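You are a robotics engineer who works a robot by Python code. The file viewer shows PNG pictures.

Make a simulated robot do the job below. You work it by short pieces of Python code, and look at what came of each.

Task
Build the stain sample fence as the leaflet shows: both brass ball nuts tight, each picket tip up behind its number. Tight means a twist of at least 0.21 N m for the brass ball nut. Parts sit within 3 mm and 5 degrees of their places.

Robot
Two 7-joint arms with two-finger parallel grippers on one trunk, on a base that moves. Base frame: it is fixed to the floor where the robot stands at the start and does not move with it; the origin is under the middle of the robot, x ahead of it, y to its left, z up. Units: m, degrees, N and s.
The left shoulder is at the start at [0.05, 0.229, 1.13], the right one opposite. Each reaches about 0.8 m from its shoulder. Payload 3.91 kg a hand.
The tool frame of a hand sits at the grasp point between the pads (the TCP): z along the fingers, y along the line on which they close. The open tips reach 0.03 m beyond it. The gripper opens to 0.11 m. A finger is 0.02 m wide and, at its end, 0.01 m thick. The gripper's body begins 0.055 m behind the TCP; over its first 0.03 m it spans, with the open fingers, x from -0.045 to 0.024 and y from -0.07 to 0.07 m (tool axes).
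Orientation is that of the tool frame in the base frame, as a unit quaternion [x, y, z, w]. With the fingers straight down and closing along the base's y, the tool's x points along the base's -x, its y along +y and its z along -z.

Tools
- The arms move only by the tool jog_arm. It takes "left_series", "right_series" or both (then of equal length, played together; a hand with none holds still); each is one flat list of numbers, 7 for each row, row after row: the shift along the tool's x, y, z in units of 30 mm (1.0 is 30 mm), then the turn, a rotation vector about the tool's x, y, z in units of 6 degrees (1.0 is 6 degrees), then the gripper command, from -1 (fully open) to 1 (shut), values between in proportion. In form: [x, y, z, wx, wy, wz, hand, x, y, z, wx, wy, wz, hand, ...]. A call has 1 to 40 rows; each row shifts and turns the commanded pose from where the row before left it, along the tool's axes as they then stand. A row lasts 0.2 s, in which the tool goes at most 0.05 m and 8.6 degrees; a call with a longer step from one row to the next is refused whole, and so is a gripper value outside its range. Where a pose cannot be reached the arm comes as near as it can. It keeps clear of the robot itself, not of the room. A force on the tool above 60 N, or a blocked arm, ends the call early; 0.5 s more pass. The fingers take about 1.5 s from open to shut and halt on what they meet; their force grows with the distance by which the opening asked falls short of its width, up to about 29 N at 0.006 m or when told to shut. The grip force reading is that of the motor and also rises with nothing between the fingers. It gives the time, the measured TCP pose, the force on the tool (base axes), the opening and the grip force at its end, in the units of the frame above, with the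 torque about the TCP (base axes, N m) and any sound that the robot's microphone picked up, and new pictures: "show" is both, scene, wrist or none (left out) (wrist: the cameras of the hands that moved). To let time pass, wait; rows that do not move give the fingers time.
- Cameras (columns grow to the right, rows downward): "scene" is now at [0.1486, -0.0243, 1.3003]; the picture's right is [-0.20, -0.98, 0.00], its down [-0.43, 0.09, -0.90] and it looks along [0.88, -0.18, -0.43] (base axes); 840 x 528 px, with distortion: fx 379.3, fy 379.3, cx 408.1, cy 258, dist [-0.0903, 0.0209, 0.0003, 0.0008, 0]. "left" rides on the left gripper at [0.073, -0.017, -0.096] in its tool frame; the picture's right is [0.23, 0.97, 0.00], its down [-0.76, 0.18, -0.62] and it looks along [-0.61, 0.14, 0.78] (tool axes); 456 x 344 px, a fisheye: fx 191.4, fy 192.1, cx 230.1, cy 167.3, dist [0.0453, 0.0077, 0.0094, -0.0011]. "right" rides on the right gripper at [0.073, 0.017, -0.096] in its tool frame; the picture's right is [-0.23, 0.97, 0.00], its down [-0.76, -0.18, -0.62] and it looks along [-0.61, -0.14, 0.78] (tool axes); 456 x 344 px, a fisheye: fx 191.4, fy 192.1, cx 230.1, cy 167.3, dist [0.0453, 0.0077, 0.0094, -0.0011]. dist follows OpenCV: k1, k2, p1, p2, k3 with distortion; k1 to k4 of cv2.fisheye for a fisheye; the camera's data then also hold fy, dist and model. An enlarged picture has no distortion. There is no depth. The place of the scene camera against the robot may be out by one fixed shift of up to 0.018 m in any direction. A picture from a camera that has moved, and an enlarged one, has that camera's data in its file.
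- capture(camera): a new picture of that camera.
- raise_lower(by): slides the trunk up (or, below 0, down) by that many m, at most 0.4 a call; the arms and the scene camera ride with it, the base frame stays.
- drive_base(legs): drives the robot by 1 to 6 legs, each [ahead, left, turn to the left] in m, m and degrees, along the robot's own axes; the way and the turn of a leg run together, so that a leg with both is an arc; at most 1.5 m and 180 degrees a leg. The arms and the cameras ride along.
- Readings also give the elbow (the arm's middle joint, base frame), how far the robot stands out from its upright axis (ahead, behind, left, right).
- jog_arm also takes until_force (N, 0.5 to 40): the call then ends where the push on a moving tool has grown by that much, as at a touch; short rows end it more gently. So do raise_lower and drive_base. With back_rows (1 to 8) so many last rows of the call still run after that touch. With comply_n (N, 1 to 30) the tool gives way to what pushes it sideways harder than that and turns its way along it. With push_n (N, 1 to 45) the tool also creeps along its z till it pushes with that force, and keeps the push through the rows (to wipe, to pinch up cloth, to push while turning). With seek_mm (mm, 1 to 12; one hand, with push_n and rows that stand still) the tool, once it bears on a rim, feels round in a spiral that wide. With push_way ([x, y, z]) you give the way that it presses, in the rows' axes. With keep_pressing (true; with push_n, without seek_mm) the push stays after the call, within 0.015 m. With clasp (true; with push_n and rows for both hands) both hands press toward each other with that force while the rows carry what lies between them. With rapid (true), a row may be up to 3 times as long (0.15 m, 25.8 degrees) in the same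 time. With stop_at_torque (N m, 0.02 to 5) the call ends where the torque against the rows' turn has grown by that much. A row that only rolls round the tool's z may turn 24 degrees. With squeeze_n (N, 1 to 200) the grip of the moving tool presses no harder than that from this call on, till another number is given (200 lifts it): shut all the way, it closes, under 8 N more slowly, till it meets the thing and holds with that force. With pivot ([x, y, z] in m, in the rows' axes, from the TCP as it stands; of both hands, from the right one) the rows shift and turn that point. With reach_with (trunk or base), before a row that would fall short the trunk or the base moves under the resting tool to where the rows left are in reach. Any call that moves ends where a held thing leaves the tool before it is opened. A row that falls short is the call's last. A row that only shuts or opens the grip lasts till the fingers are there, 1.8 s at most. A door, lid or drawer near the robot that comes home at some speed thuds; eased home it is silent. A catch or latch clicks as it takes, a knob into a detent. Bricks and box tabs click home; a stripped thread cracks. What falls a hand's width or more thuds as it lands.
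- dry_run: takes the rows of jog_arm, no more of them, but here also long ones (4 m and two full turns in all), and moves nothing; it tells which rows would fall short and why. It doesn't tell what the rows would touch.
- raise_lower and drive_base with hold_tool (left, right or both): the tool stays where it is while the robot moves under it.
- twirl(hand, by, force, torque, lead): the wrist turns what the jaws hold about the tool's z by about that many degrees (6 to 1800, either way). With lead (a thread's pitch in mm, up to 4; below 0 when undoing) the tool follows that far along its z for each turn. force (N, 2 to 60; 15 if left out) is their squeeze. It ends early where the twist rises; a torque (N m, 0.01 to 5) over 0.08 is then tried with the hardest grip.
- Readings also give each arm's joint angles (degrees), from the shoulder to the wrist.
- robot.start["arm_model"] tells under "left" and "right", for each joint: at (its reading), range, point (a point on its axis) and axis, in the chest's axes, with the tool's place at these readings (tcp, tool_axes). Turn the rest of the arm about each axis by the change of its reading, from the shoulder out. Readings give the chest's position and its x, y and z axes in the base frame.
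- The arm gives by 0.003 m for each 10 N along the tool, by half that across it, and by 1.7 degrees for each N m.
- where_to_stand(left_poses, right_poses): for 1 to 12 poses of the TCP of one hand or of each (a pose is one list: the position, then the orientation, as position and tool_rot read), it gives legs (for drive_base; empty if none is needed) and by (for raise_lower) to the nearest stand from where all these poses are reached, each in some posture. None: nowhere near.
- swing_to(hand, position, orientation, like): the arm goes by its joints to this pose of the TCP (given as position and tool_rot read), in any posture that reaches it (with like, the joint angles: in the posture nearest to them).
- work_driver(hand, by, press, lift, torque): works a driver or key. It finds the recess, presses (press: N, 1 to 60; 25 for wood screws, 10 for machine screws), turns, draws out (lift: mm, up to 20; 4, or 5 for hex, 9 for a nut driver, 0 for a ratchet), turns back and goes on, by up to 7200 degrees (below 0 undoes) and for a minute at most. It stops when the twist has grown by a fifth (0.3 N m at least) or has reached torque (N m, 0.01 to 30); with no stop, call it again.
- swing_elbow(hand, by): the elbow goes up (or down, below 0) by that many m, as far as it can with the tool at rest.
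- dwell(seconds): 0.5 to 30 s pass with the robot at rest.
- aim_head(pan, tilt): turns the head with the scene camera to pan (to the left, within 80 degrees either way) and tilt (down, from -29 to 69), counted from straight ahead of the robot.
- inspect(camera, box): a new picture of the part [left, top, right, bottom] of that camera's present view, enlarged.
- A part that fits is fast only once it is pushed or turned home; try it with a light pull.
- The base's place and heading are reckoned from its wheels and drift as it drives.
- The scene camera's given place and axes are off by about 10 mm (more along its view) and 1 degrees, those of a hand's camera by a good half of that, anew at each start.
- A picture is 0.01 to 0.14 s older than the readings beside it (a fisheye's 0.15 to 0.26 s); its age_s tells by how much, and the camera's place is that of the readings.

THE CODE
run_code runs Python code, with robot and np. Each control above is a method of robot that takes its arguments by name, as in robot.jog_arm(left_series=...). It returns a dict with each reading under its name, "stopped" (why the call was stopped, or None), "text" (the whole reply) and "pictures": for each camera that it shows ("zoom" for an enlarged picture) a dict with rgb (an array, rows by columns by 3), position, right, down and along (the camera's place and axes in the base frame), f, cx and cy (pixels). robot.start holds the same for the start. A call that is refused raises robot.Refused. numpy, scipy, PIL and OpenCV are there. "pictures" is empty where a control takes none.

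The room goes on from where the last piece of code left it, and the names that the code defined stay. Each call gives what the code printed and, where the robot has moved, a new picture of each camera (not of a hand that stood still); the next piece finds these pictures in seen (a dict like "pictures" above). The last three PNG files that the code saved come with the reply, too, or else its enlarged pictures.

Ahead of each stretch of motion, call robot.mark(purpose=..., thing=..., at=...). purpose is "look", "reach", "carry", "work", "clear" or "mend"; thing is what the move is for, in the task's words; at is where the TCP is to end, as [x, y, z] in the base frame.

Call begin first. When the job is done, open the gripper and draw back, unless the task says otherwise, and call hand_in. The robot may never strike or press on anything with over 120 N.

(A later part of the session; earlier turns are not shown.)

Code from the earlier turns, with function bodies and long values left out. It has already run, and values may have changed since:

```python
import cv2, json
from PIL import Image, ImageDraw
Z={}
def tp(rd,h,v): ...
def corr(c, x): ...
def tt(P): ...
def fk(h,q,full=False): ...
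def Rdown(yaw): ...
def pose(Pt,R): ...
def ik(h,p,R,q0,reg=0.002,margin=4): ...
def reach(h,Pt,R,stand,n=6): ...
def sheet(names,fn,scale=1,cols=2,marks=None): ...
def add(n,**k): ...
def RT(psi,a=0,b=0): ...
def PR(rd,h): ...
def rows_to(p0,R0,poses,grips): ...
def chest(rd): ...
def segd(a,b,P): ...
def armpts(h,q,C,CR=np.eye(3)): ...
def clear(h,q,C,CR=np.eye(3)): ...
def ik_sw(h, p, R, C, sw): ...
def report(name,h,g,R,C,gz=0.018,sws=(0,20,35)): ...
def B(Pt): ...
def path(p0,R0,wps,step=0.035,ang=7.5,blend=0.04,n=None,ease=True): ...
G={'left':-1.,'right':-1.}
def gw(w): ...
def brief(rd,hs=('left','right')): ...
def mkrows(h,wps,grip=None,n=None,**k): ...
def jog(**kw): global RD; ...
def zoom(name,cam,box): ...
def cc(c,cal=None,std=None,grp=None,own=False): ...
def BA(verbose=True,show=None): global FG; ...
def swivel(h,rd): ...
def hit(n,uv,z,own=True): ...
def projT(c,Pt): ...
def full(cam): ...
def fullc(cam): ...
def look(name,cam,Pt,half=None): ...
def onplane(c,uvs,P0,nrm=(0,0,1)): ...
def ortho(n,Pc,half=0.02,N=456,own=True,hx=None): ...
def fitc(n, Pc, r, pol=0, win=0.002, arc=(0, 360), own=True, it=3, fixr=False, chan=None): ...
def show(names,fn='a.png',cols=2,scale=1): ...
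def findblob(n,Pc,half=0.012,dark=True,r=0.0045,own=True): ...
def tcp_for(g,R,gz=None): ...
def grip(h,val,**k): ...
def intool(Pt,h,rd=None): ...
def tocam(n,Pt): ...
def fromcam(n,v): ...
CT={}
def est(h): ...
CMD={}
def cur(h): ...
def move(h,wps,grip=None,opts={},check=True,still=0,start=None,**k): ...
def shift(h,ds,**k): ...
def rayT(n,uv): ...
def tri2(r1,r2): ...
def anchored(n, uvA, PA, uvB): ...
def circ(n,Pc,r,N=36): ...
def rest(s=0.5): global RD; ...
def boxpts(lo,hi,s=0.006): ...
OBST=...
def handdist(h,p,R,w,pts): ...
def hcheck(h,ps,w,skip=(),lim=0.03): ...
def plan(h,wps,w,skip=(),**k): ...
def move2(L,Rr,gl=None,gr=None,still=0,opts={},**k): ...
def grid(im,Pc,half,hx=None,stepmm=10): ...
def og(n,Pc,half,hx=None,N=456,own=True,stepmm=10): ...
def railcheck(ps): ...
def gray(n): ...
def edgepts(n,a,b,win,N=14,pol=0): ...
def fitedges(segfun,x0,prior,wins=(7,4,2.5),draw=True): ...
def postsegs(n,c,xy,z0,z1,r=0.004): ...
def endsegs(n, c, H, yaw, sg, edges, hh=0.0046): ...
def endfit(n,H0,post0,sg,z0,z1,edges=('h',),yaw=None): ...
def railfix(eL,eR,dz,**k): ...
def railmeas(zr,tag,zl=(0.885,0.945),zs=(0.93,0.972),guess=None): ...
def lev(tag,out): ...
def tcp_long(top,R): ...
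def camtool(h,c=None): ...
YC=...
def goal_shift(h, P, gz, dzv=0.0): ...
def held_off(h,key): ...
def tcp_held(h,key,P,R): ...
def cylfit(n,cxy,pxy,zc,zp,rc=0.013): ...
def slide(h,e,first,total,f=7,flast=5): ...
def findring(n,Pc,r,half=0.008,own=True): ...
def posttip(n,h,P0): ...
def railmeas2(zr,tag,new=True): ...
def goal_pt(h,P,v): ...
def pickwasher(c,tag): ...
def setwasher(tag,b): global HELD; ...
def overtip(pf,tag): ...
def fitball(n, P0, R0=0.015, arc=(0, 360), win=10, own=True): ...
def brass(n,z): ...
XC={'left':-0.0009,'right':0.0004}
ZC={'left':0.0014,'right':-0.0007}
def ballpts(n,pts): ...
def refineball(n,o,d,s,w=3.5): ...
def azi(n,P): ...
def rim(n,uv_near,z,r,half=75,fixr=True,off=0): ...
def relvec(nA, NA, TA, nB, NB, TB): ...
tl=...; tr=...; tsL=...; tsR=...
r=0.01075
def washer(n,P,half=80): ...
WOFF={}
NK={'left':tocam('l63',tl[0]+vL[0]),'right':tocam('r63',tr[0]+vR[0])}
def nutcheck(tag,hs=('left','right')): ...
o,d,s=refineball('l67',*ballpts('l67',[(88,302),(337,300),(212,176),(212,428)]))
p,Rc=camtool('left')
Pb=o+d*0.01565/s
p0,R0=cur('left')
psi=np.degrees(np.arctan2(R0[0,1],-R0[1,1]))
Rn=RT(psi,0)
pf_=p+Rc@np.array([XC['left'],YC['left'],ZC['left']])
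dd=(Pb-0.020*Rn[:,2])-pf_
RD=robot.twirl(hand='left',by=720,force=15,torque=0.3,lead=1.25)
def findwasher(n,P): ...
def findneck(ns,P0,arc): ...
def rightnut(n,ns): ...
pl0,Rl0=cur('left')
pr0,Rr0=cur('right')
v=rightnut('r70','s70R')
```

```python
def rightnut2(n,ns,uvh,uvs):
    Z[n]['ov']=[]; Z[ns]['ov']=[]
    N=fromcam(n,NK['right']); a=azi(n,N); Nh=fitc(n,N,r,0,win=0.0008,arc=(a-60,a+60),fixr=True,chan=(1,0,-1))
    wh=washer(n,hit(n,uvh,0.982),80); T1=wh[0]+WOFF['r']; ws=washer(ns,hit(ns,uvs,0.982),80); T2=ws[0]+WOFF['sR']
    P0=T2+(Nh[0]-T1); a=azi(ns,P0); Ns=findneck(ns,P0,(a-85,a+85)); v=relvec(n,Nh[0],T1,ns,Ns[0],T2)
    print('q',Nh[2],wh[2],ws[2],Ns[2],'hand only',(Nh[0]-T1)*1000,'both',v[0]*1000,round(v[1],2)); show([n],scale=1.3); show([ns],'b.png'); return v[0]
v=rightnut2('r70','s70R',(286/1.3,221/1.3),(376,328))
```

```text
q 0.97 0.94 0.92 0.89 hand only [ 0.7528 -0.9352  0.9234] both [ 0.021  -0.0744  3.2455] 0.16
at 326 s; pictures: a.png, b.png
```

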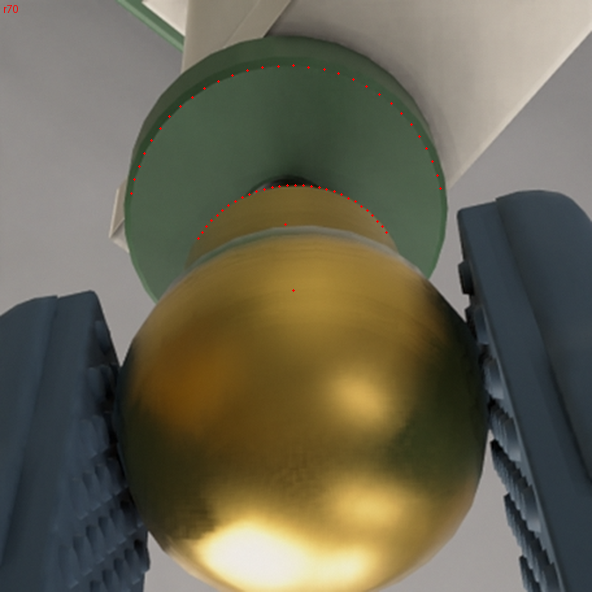

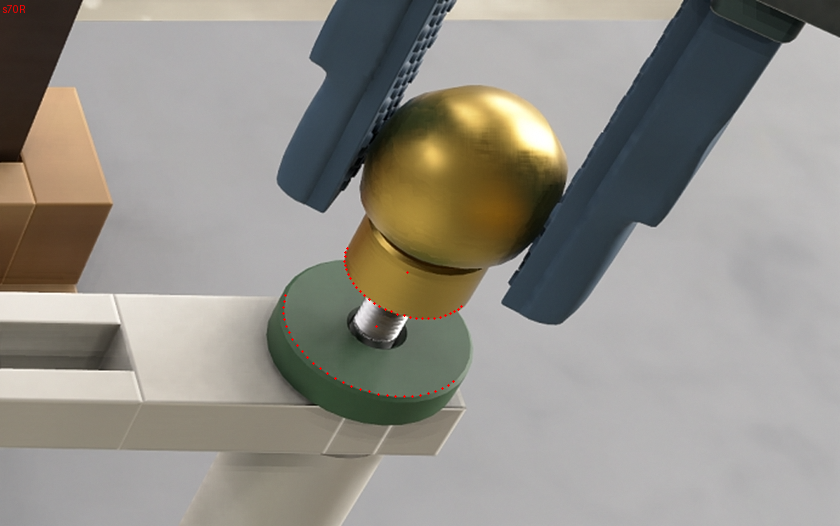

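```python
z0=est('right')[0]
robot.mark(purpose="work", thing="right brass ball nut", at=B(z0-[0,0,0.014]))
rd=shift('right',[[0,0,-0.011]],step=0.002,opts=dict(until_force=3),ease=False)
z1=est('right')[0]; print('went',(z1-z0)*1000); assert z1[2]-z0[2]<-0.005
def gap(tag,side='R'):
    T0=tsR if side=='R' else tsL; n='s'+tag+side; look(n,'scene',T0[0]+[0,0,0.005],half=50)
    w=washer(n,WR0 if side=='R' else T0[0],70); T=w[0]+WOFF['s'+side]; a=azi(n,T); nk=findneck(n,np.array([T[0],T[1],0.9855]),(a-60,a+60))
    o=tt(cc(n,own=True)['position']); d=nk[0]-o; t=((T-o)[:2]@d[:2])/(d[:2]@d[:2]); g=((o+d*t)[2]-0.982)*1000; print('gap mm %.2f'%g,w[2],nk[2]); return g
WR0=hit('s70R',(376,328),0.982); gap('71')
rows=[]
for a in [10,16]+[20]*10+[14]: rows+=[0,0,0,0,0,a/6,1.0]
jog(right_series=rows,push_n=3,pivot=[-0.001,0,0.047],stop_at_torque=0.15); CMD['right']=None
print((est('right')[0]-z1)*1000); gap('72'); show(['s71R','s72R'],cols=1)
try: print(robot.dry_run(right_series=[0,0,-0.002,0,0,-20/6,1.0]*3)['text'])
except Exception as ex: print(ex)
```

```text
t 327.5 stopped stopped in row 6 (right hand): the force on the tool changed by as much as was asked; the commanded pose now lies on the row's line, as far along as the tool got chest [0.4043 0.3469 1.2841] []
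right p [0.8735 0.0934 1.0313] psi 139.8 a 0.1 ytilt -0.10 w 0.0304 gf 29.0 F [-0.5  0.9 -1.6] M [-0.   -0.04 -0.01] 
   q [76.4, 51.6, -83.2, 99.3, -99.0, 87.7, -92.4] elbow [ 0.6583 -0.1152  1.2357] leaf clear 0.157
TEXT: ["right joints allow a turn about the tool's z of: [260.0, -80.0]", 'stops so far: 1', "stopped in row 6 (right hand): the force on the tool changed by as much as was asked; the commanded pose now lies on the row's line, as far along as the tool got"]
went [-0.7138  0.6649 -8.3009]
gap mm 5.30 0.8 0.92
t 330.6 stopped None chest [0.4039 0.3469 1.2842] []
right p [0.8738 0.0935 1.0312] psi -100.4 a 0.2 ytilt 0.11 w 0.0304 gf 28.7 F [0.  0.8 2.2] M [-0.02  0.05  0.03] 
   q [64.6, 49.6, -67.3, 99.1, -105.6, 95.3, 145.8] elbow [ 0.6501 -0.1087  1.199 ] leaf clear 0.158
TEXT: ["right joints allow a turn about the tool's z of: [30.0, -320.0]", 'stops so far: 1']
[ 0.9458 -0.2396 -0.2813]
gap mm 4.46 0.84 0.57
every row is in reach
at 331 s; pictures: scene, right, a.png
```

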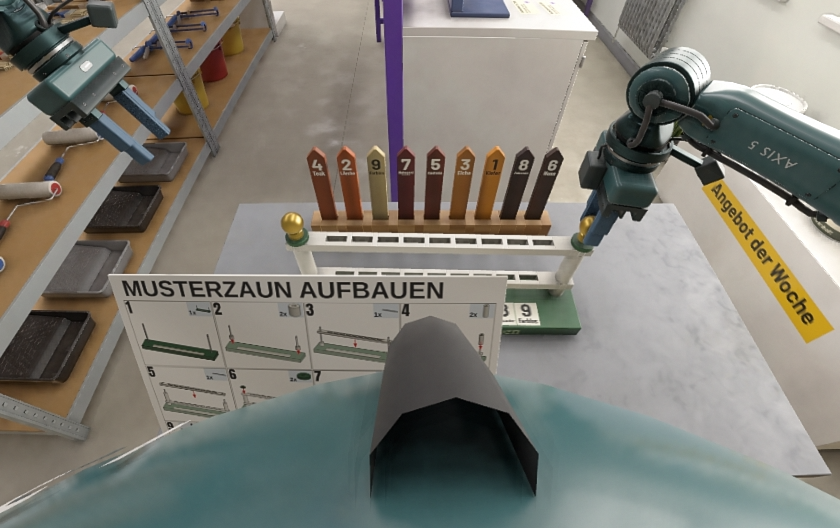

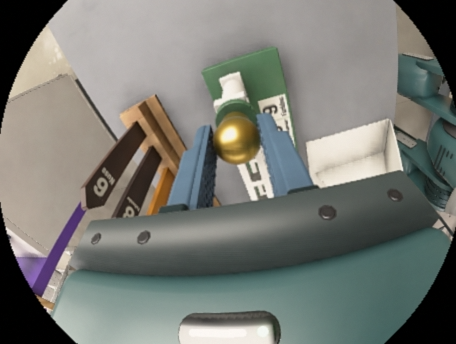

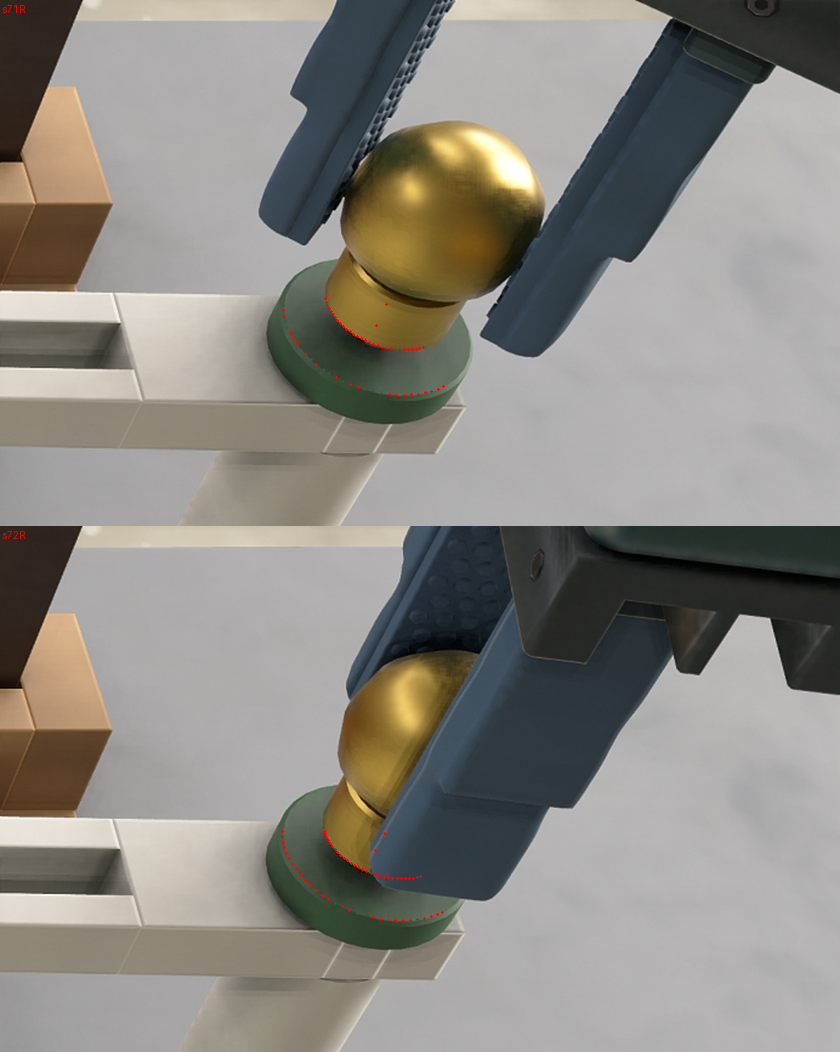

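```python
def stroke(h,deg,first=(0,0,0),back=None):
    op=gw(0.043); back=back or deg; nb=int(np.ceil(back/23)); nf=int(np.ceil(deg/20))
    rows=[0,0,0,0,0,0,op]
    if np.any(first): rows+=[first[0]/0.03,first[1]/0.03,first[2]/0.03,0,0,0,op]
    rows+=[0,0,0,0,0,-back/nb/6,op]*nb+[0,0,0,0,0,0,op]
    robot.jog_arm(**{h+'_series':[float(v) for v in rows]})
    robot.jog_arm(**{h+'_series':[0,0,0,0,0,0,1.0]},squeeze_n=15)
    rd=jog(**{h+'_series':[0,0,1.25*deg/nf/360/30,0,0,deg/nf/6,1.0]*nf},stop_at_torque=0.12); CMD[h]=None; return rd
for k in range(3):
    rd=stroke('right',290,first=(-0.001,0,0.0003) if k==0 else (0,0,0)); g=gap('73%d'%k)
    if rd['stopped'] or g<1.7: break
show(['s73%dR'%k])
```

```text
t 338.8 stopped None chest [0.4028 0.3469 1.282 ] []
right p [0.8747 0.0932 1.0289] psi -100.3 a 0.1 ytilt 0.05 w 0.0308 gf 13.4 F [0.5 0.2 2.2] M [-0.02  0.01  0.  ] 
   q [65.0, 49.6, -67.7, 99.1, -105.4, 95.1, 145.8] elbow [ 0.6511 -0.1049  1.1992] leaf clear 0.157
TEXT: ["right joints allow a turn about the tool's z of: [30.0, -320.0]", 'stops so far: 1']
gap mm 3.49 0.76 0.5
t 347.2 stopped None chest [0.4028 0.3466 1.2829] []
right p [0.8741 0.0925 1.0262] psi -100.0 a 0.3 ytilt 0.21 w 0.0309 gf 13.9 F [-2.7 -0.1  0.4] M [-0.01 -0.    0.07] 
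   q [64.3, 49.3, -67.2, 98.7, -105.8, 95.4, 145.3] elbow [ 0.6525 -0.1054  1.1967] leaf clear 0.157
TEXT: ["right joints allow a turn about the tool's z of: [30.0, -320.0]", 'stops so far: 1']
gap mm 2.53 0.79 0.67
t 355.2 stopped None chest [0.404  0.347  1.2816] []
right p [0.8745 0.0938 1.0274] psi -100.0 a 0.2 ytilt 0.16 w 0.0308 gf 14.2 F [-0.2  2.2  2. ] M [ 0.05 -0.02  0.03] 
   q [64.4, 49.5, -67.5, 98.9, -105.6, 94.9, 145.3] elbow [ 0.6507 -0.1052  1.1948] leaf clear 0.157
TEXT: ["right joints allow a turn about the tool's z of: [30.0, -320.0]", 'stops so far: 1']
gap mm 1.68 0.82 0.62
at 355 s; pictures: scene, right, a.png
```

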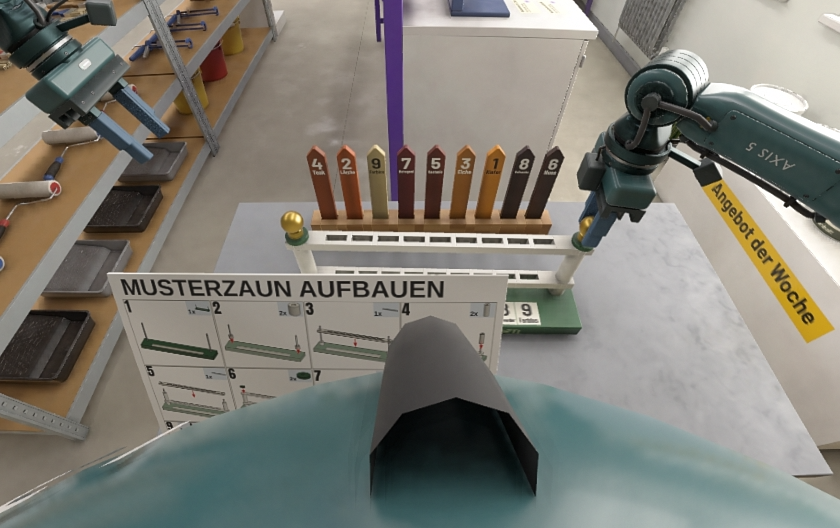

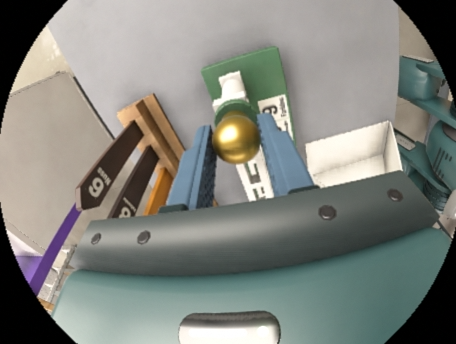

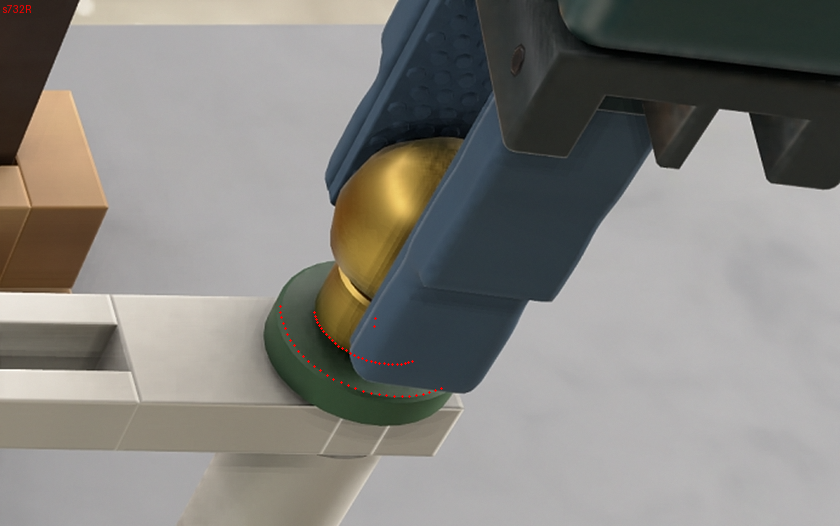

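```python
rd=stroke('right',280); g=gap('74')
RD=robot.twirl(hand='right',by=540,force=15,torque=0.3,lead=1.25); CMD.clear(); brief(RD,['right','left'])
G['right']=gw(RD['right_width'])
g=gap('75'); show(['s75R'])
```

```text
t 362.9 stopped None chest [0.4038 0.3479 1.2839] []
right p [0.8746 0.0934 1.0255] psi -100.0 a 0.3 ytilt 0.01 w 0.0311 gf 13.3 F [-0.6 -0.2 -0.1] M [-0.02  0.07 -0.04] 
   q [63.9, 49.3, -67.2, 98.7, -106.2, 95.0, 145.2] elbow [ 0.6468 -0.1072  1.1957] leaf clear 0.156
TEXT: ["right joints allow a turn about the tool's z of: [30.0, -320.0]", 'stops so far: 1']
gap mm 0.64 0.71 0.8
t 394.9 stopped the twist at the wrist rose to the torque asked for chest [0.4038 0.3479 1.2839] []
right p [0.8745 0.0932 1.0259] psi 66.3 a 0.4 ytilt -0.02 w 0.0478 gf 0.0 F [-0.4  0.5  0.2] M [ 0.02  0.02 -0.01] 
   q [67.4, 50.1, -71.9, 98.8, -104.2, 92.9, -20.5] elbow [ 0.6522 -0.1069  1.2054] leaf clear 0.156
left p [0.9487 0.7103 1.1205] psi -89.7 a 25.2 ytilt -0.04 w 0.0472 gf 0.1 F [0.3 0.  0.9] M [-0.04 -0.01 -0.03] 
   q [72.8, 51.7, -56.5, 63.9, -83.3, 98.3, -78.1] elbow [0.6552 0.8059 1.2348] leaf clear 0.173
TEXT: ['stops so far: 1', 'fingers rolled: 194.0', 'strokes: 4', 'stopped: the twist at the wrist rose to the torque asked for']
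gap mm 0.68 0.72 0.73
at 395 s; pictures: scene, right, a.png
```

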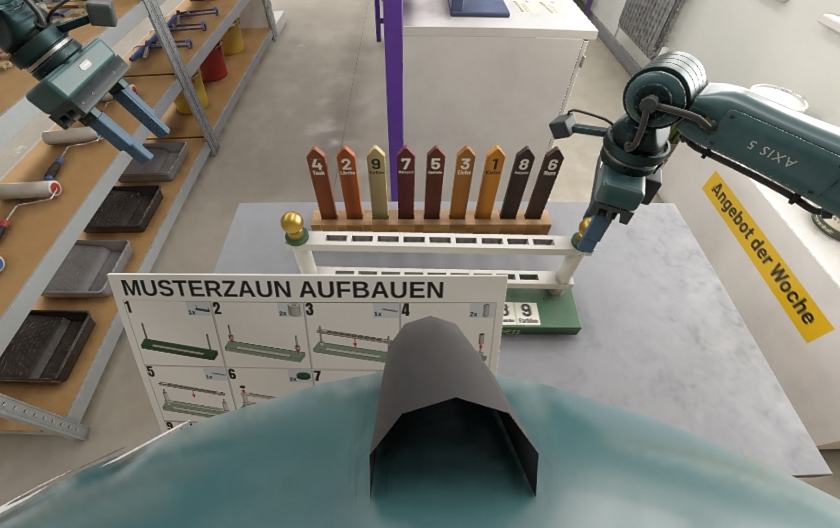

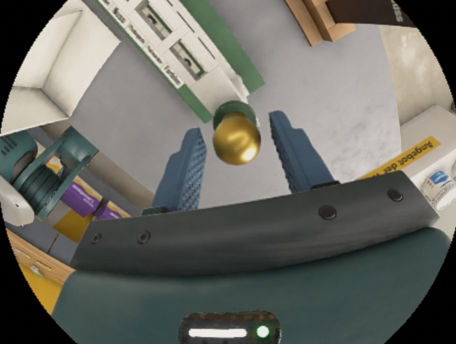

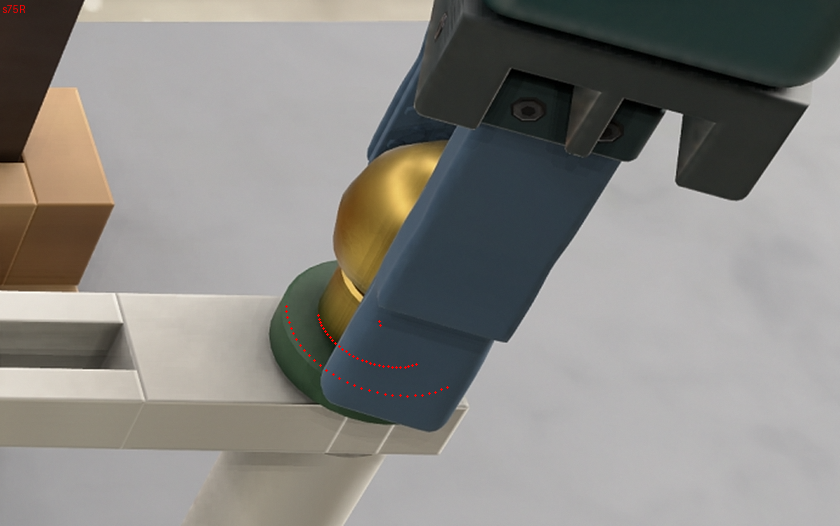

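```python
look('s76a','scene',[1.041,0.42,0.95],half=90); look('s76b','scene',[1.041,0.22,0.95],half=90); look('s76c','scene',[0.881,0.39,0.974],half=90); look('s76d','scene',[0.877,0.2,0.974],half=90)
def front(n,X,yc,zc,hy,hz,N=900,stepmm=10):
    c=cc(n,own=True); M=int(N*hz/hy); YY,ZZ=np.meshgrid(np.linspace(yc+hy,yc-hy,N),np.linspace(zc+hz,zc-hz,M)); uv=projT(c,np.c_[np.full(YY.size,X),YY.ravel(),ZZ.ravel()]).reshape(M,N,2).astype(np.float32)
    return grid(cv2.remap(c['rgb'],uv[...,0],uv[...,1],cv2.INTER_CUBIC),[zc,yc],hy,hz,stepmm)
show([front('s76a',1.035,0.425,0.97,0.11,0.06,1100),front('s76b',1.035,0.225,0.97,0.11,0.06,1100)],cols=1)
show([og('s76c',[0.881,0.39,0.974],0.11,0.022,N=1100),og('s76d',[0.877,0.21,0.974],0.11,0.022,N=1100)],'b.png',cols=1)
```

```text
at 395 s; pictures: a.png, b.png
```

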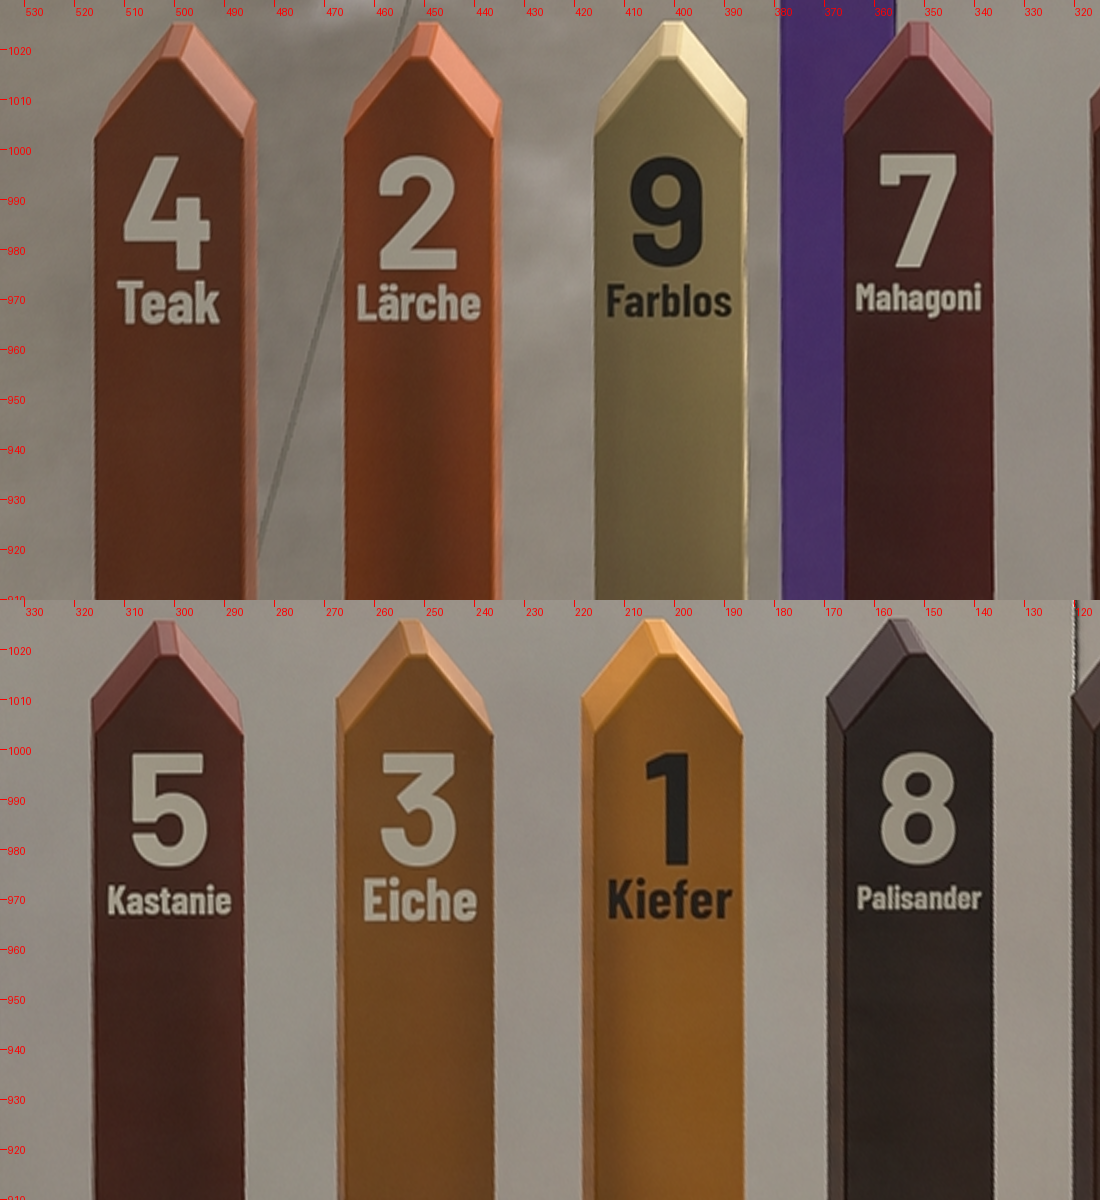

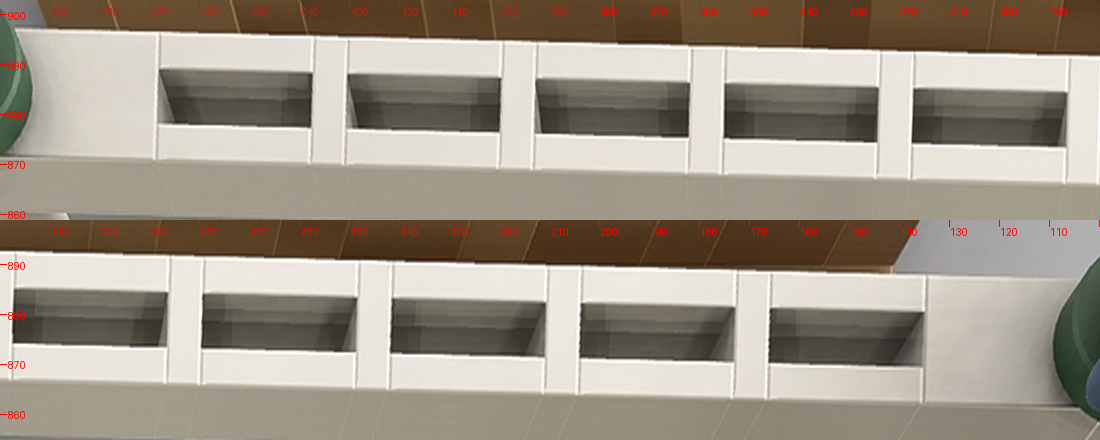

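```python
cs=fullc('scene'); cl=fullc('left'); cr=fullc('right')
Image.fromarray(cs['rgb']).resize((1680,1056),Image.LANCZOS).save('s.png')
show([cl['rgb'],cr['rgb']],'h.png')
print(XC,YC,ZC); print(CT)
```

```text
{'left': -0.0009, 'right': 0.0004} {'left': -0.0017605594838351441, 'right': 0.0004060072686421094} {'left': 0.0014, 'right': -0.0007}
{'left': (array([ 0.073, -0.017, -0.096]), array([[ 0.2279, -0.7618, -0.6065],
       [ 0.9737,  0.1783,  0.1419],
       [ 0.    , -0.6229,  0.7823]])), 'right': (array([ 0.073,  0.017, -0.096]), array([[-0.2278, -0.7612, -0.6071],
       [ 0.9737, -0.1785, -0.1415],
       [-0.0007, -0.6234,  0.7819]]))}
at 395 s; pictures: s.png, h.png
```

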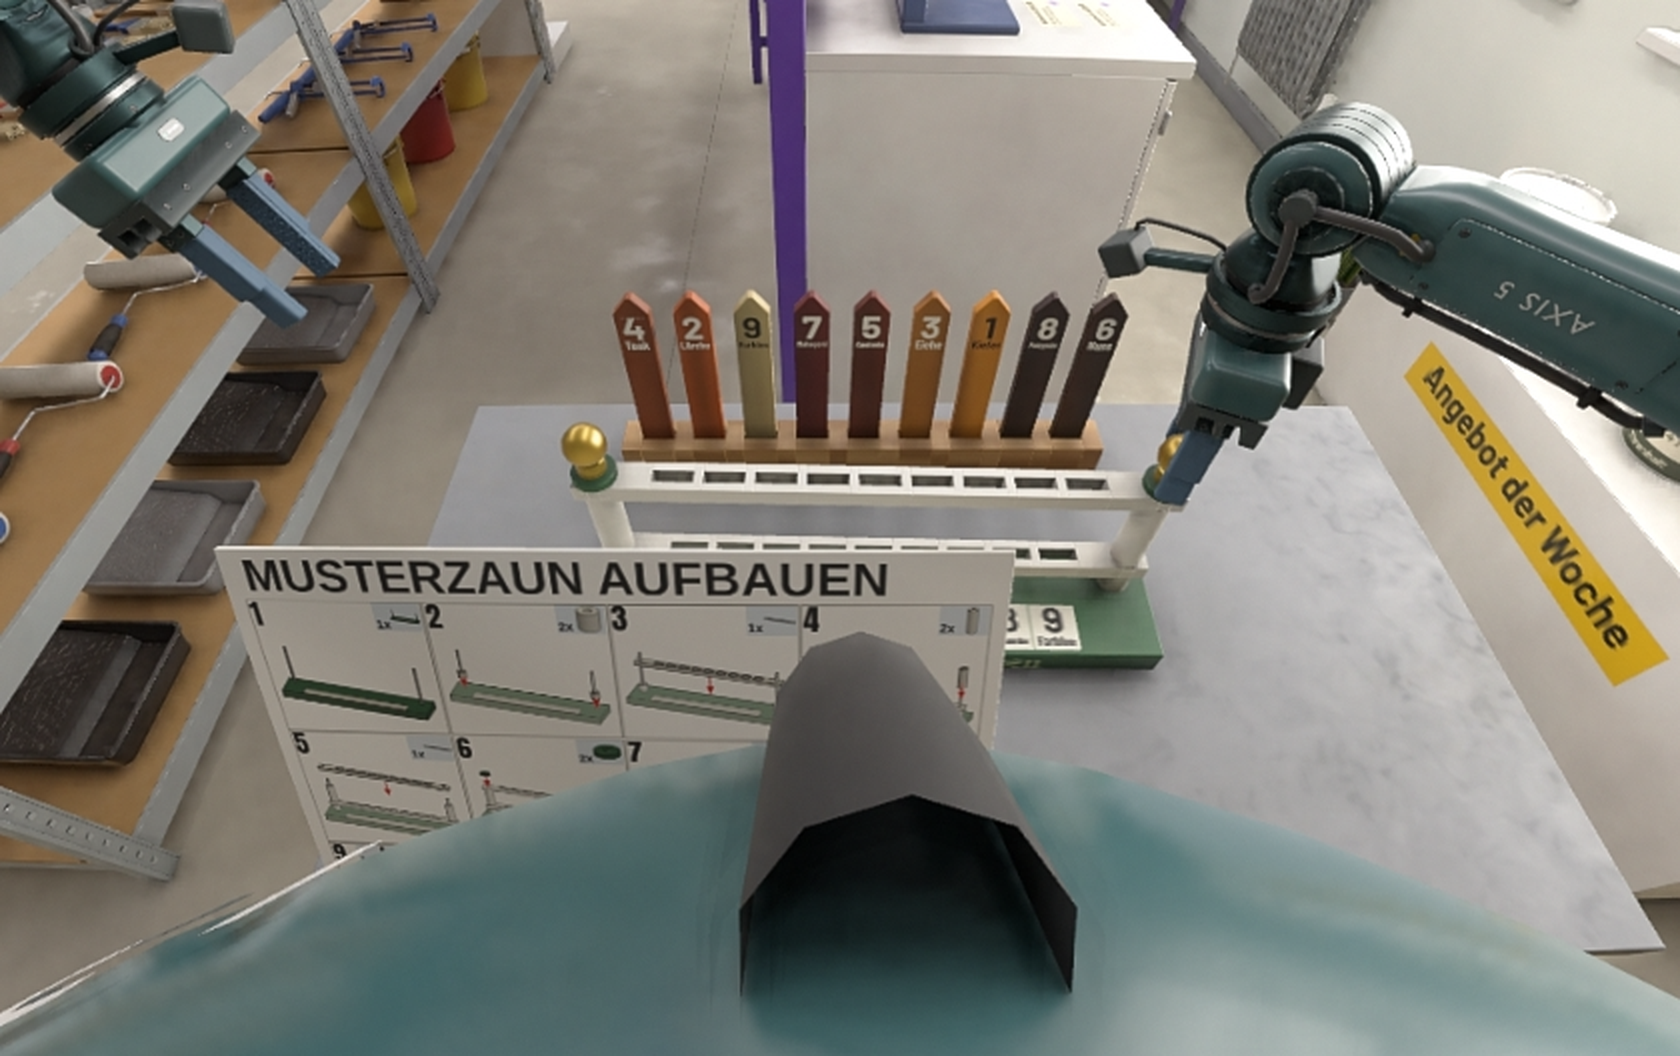

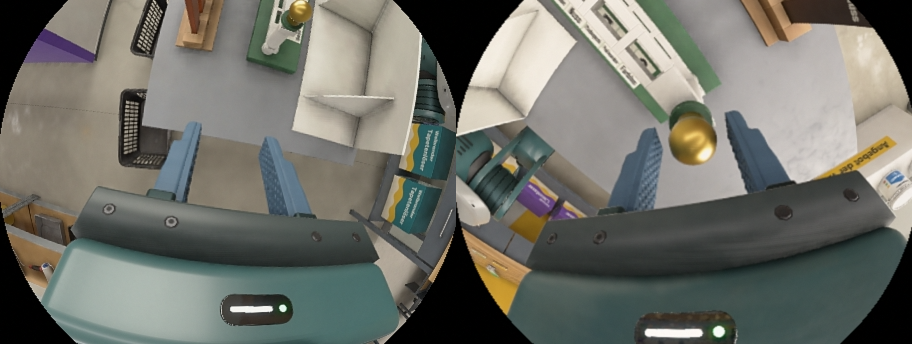

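```python
def boxpts(c,hx,hy,z0,z1,n=5):
    return np.array([[c[0]+a,c[1]+b,z] for a in np.linspace(-hx,hx,3) for b in np.linspace(-hy,hy,n) for z in np.linspace(z0,z1,8)])
OBST['nutR']=boxpts((0.8745,0.093),0.012,0.012,1.0,1.025)
KY={4:0.501,2:0.451,9:0.401,7:0.351,5:0.301,3:0.251,1:0.201,8:0.151,6:0.101}
def slotP(i,z=0.974):
    u=(i-1)/8; return np.array([0.8835+(0.8755-0.8835)*u,0.4528+(0.1505-0.4528)*u,z])
C,CR=chest(RD); print(C)
R1=RT(90,20); g=np.array([1.0405,KY[1],0.995])
pg=tcp_for(g,R1,0.018); pre=pg-0.055*R1[:,2]
p0,R0=cur('right')
wps=[(p0+[0,0,0.055],R0),(pre+[-0.04,-0.02,0.012],RT(86,17)),(pre,R1)]
ps=plan('right',wps,0.035,skip=('nutR',),blend=0.015)
print(robot.dry_run(right_series=rows_to(p0,R0,ps,[gw(0.035)]*len(ps)))['text'])
for nm,gg,RR in(('grasp',g,R1),('lift',g+[0,0,0.06],R1),('mid',np.array([0.96,0.33,1.16]),R1),('hover',slotP(1,0.974+0.01+0.168),RT(88.6,20)),('home',slotP(1,0.845+0.168),RT(88.6,20))):
    report(nm,'right',gg,RR,C)
print(swivel('right',RD),swivel('left',RD))
look('a','scene',[0.885,0.511,1.0],35); look('b','scene',[1.04,0.2,0.97],60)
show(['a','b'],'a.png')
```

```text
[0.4038 0.3479 1.2839]
9 rows {'postR': (21, 'fing', 0), 'k1': (24, 'fing', 7), 'k8': (21, 'fing', 6)}
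every row is in reach
grasp right L=0.594  | 0: m32 c194 j7=-75 | 20: m32 c204 j7=-77 | 35: m20 c209 j7=-81
lift right L=0.588  | 0: m34 c223 j7=-71 | 20: m35 c237 j7=-74 | 35: m20 c243 j7=-78
mid right L=0.530  | 0: m33 c229 j7=-40 | 20: m39 c229 j7=-45 | 35: m24 c229 j7=-51
hover right L=0.506  | 0: m28 c167 j7=-18 | 20: m27 c167 j7=-23 | 35: m24 c167 j7=-29
home right L=0.508  | 0: m28 c93 j7=-20 | 20: m25 c93 j7=-22 | 35: m21 c93 j7=-28
-11.038061593707699 -22.346952510795216
at 395 s; pictures: scene, a.png
```

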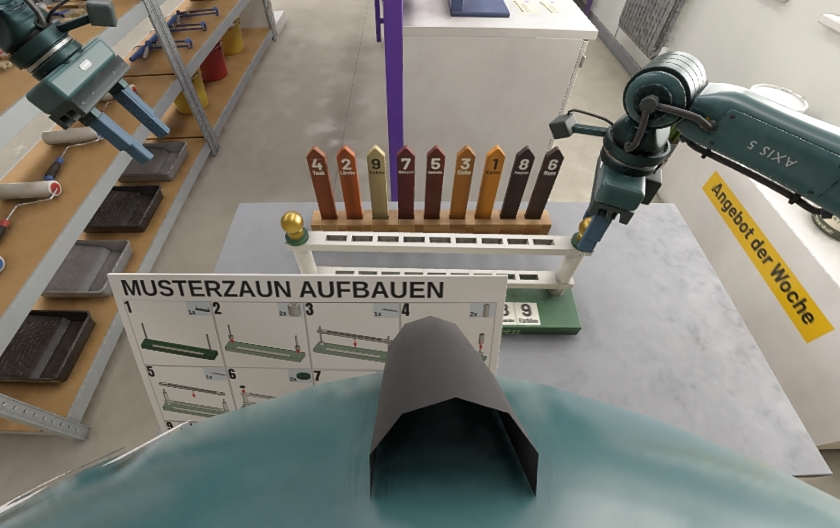

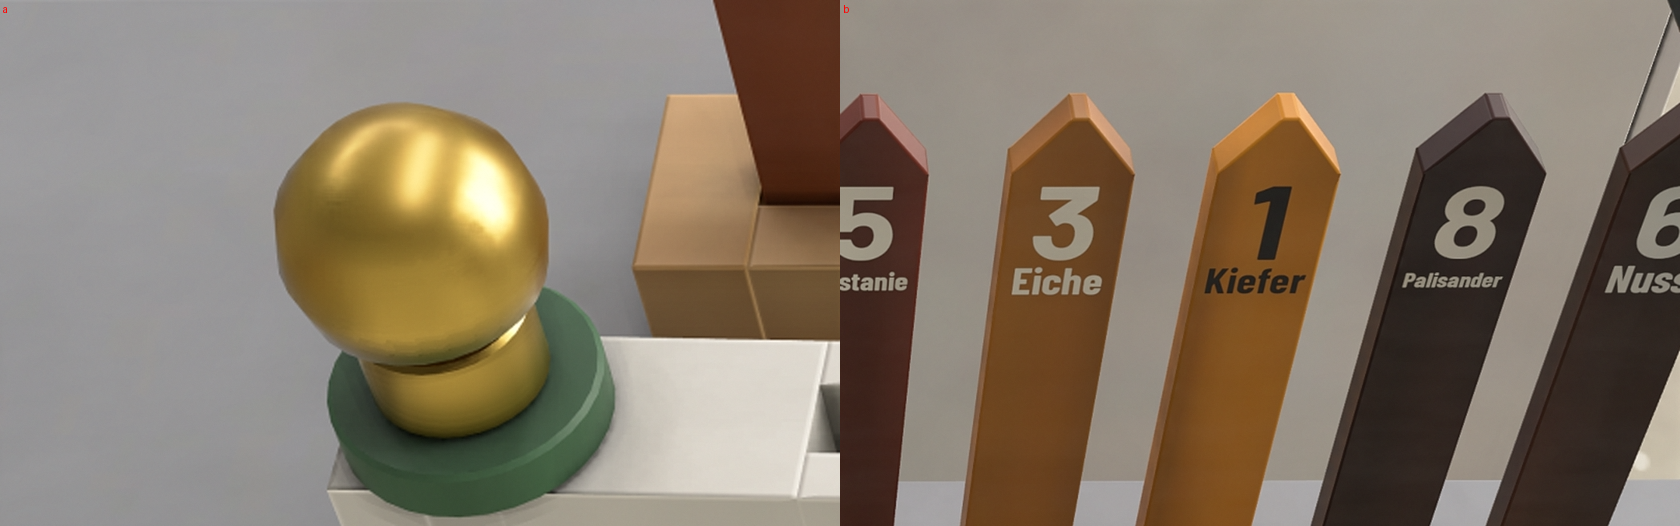

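```python
def mv(h,wps,g1=None,gfrom=0,opts={},still=0,start=None,**k):
    p0,R0=start or cur(h); ps=path(p0,R0,wps,**k); ps+=[ps[-1]]*still
    gs=[G[h] if (g1 is None or i<gfrom) else g1 for i in range(len(ps))]
    rows=rows_to(p0,R0,ps,gs); d=robot.dry_run(**{h+'_series':rows})
    if 'every row is in reach' not in d['text']: print('DRY:',d['text']); raise RuntimeError('not in reach')
    rd=jog(**{h+'_series':rows},**opts); CMD[h]=None if rd['stopped'] else ps[-1]; return rd
G['right']=gw(0.048)
robot.mark(purpose='reach',thing='picket 1',at=B(pg))
mv('right',wps,g1=gw(0.034),gfrom=3,still=3,blend=0.015,opts=dict(squeeze_n=200))
look('a','right',[1.0405,0.201,1.0],45); look('b','scene',[1.04,0.2,1.02],60)
look('c','scene',[0.8745,0.093,1.0],35)
show(['a','b','c'],'a.png')
```

```text
t 397.4 stopped None chest [0.4038 0.348  1.2839] []
right p [1.038  0.1765 1.0615] psi 90.0 a 19.8 ytilt -0.05 w 0.0335 gf 0.2 F [-0.1  0.3  0.6] M [ 0.02 -0.03  0.  ] 
   q [77.9, 18.7, -65.8, 40.4, -94.0, 87.6, -71.3] elbow [0.7469 0.0349 1.2295] leaf clear 0.206
TEXT: ["right joints allow a turn about the tool's z of: [240.0, -100.0]", 'stops so far: 1']
at 397 s; pictures: scene, right, a.png
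```

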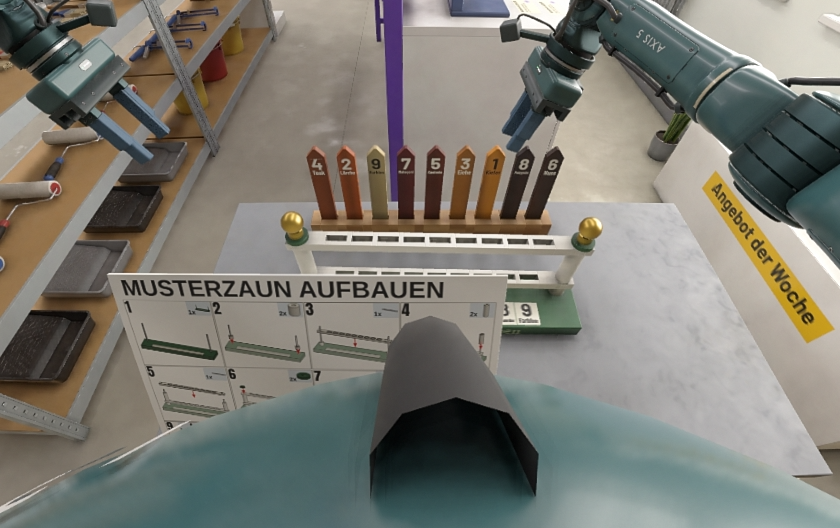

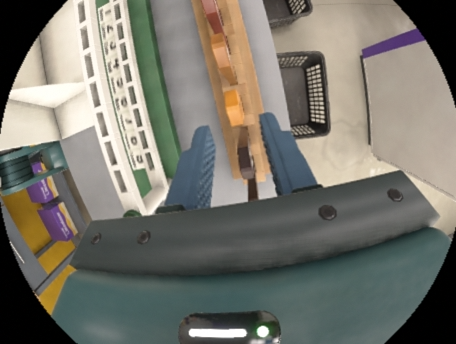

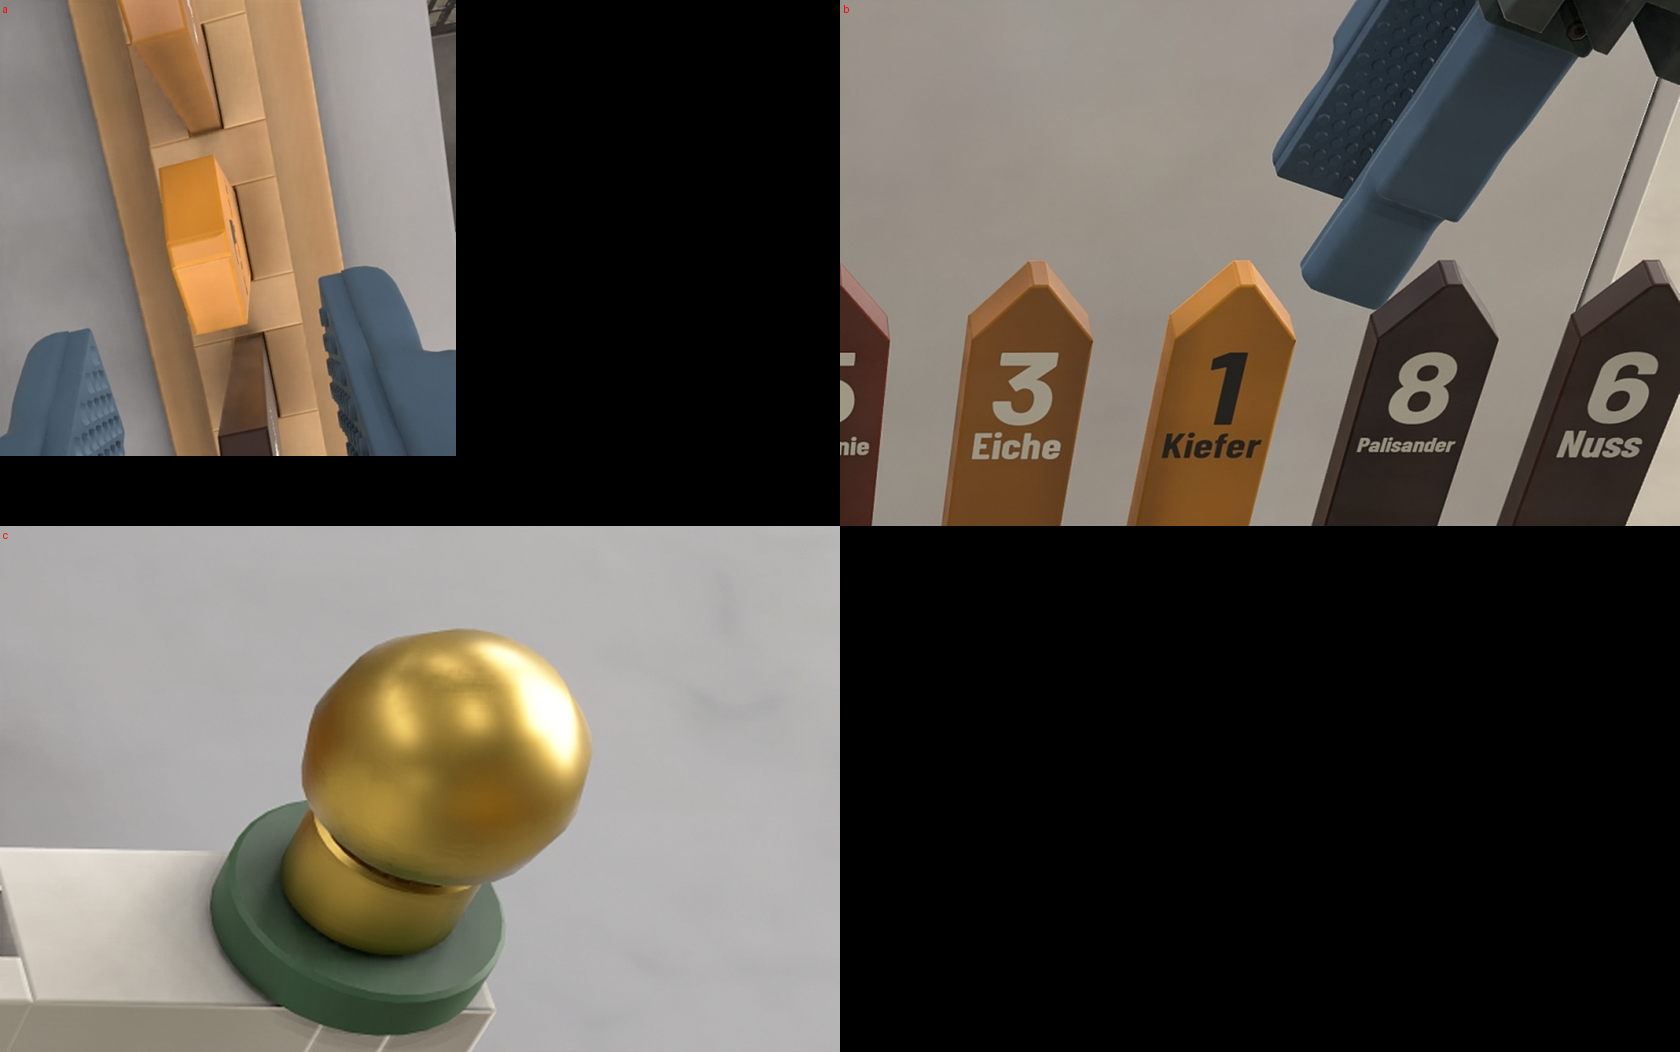

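```python
P,e=tri2(rayT('a',(198,250)),rayT('b',(402,272))); print(P,e)
print(camtool('right'))
o1=og('a',[1.0405,0.201,1.019],0.025)
look('d','right',[1.0405,0.25,0.9],75)
o2=og('d',[1.0405,0.25,0.854],0.10)
look('e','right',[0.88,0.3,0.95],60)
o3=og('e',[0.88,0.35,0.975],0.12)
show([o1,o2,o3,'e'],'a.png')
for uv in [(167,245),(224,233),(229,257),(173,265)]: print(hit('a',uv,1.019))
for uv in [(160,169),(213,156),(247,324),(197,333)]: print(hit('a',uv,1.003))
```

```text
[1.0374 0.202  1.021 ] 0.708380914595316
(array([1.0369, 0.1746, 1.0625]), array([[ 0.0013,  0.9999,  0.0005],
       [ 0.9398, -0.0014,  0.3417],
       [ 0.3418,  0.    , -0.9397]]))
[1.0323 0.2038 1.019 ]
[1.042  0.2036 1.019 ]
[1.0421 0.1997 1.019 ]
[1.0326 0.2005 1.019 ]
[1.0324 0.2168 1.003 ]
[1.0422 0.2168 1.003 ]
[1.0423 0.1866 1.003 ]
[1.0327 0.187  1.003 ]
at 397 s; pictures: a.png
```

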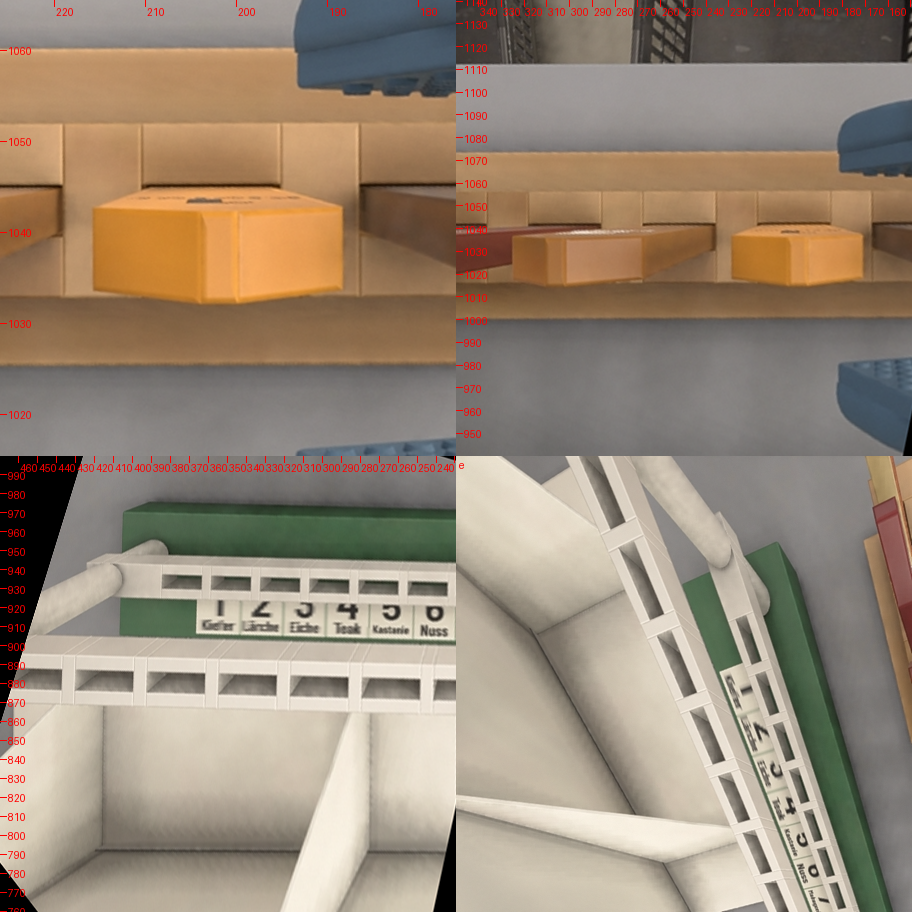

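```python
def gotopt(h,P,R,v=None):
    # TCP pose (in the commanded frame) that puts the tool point v on the camera-frame point P, keeping R
    v=v or (XC[h],0,0.018)
    p0,R0=cur(h); pc,Rc=camtool(h); d=goal_pt(h,P,v)
    vv=np.array([v[0],YC[h]+v[1],v[2]])
    return p0+d+(R0-R)@vv
p=gotopt('right',[1.0373,0.2018,0.994],R1); print(p,cur('right')[0])
robot.mark(purpose='reach',thing='picket 1',at=B(p))
mv('right',[(p,R1)],step=0.02)
grip('right',1.0)
rest(0.5); brief(RD,['right'])
look('a','right',[1.0373,0.201,1.0],45); look('b','scene',[1.04,0.2,0.99],60)
show(['a','b'],'a.png')
```

```text
[1.0374 0.1961 1.0103] [1.0375 0.1755 1.062 ]
t 398.9 stopped None chest [0.4038 0.3479 1.2839] []
right p [1.0415 0.1963 1.01  ] psi 89.8 a 19.9 ytilt -0.01 w 0.0335 gf 0.0 F [ 0.2  0.2 -1.4] M [-0.01 -0.01  0.02] 
   q [74.5, 14.2, -67.0, 34.4, -95.0, 82.2, -74.0] elbow [0.7485 0.059  1.2085] leaf clear 0.177
TEXT: ["right joints allow a turn about the tool's z of: [240.0, -90.0]", 'stops so far: 1']
t 399.6 stopped None chest [0.4037 0.3479 1.2839] []
right p [1.0412 0.1964 1.01  ] psi 90.2 a 20.0 ytilt -0.03 w 0.0095 gf 29.4 F [-1.2  0.2 -0.4] M [0.03 0.08 0.  ] 
   q [74.6, 13.9, -67.0, 33.8, -94.8, 82.4, -74.7] elbow [0.7483 0.061  1.2083] leaf clear 0.176
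TEXT: ["right joints allow a turn about the tool's z of: [240.0, -90.0]", 'stops so far: 1']
t 400.1 stopped None chest [0.4037 0.3479 1.2839] []
right p [1.0413 0.1965 1.01  ] psi 90.3 a 20.0 ytilt -0.18 w 0.0094 gf 29.0 F [0.3 0.1 0.4] M [0.01 0.1  0.  ] 
   q [74.6, 13.8, -67.0, 33.7, -94.8, 82.4, -74.8] elbow [0.7493 0.0619 1.2099] leaf clear 0.175
TEXT: ['stops so far: 1']
at 400 s; pictures: scene, right, a.png
```

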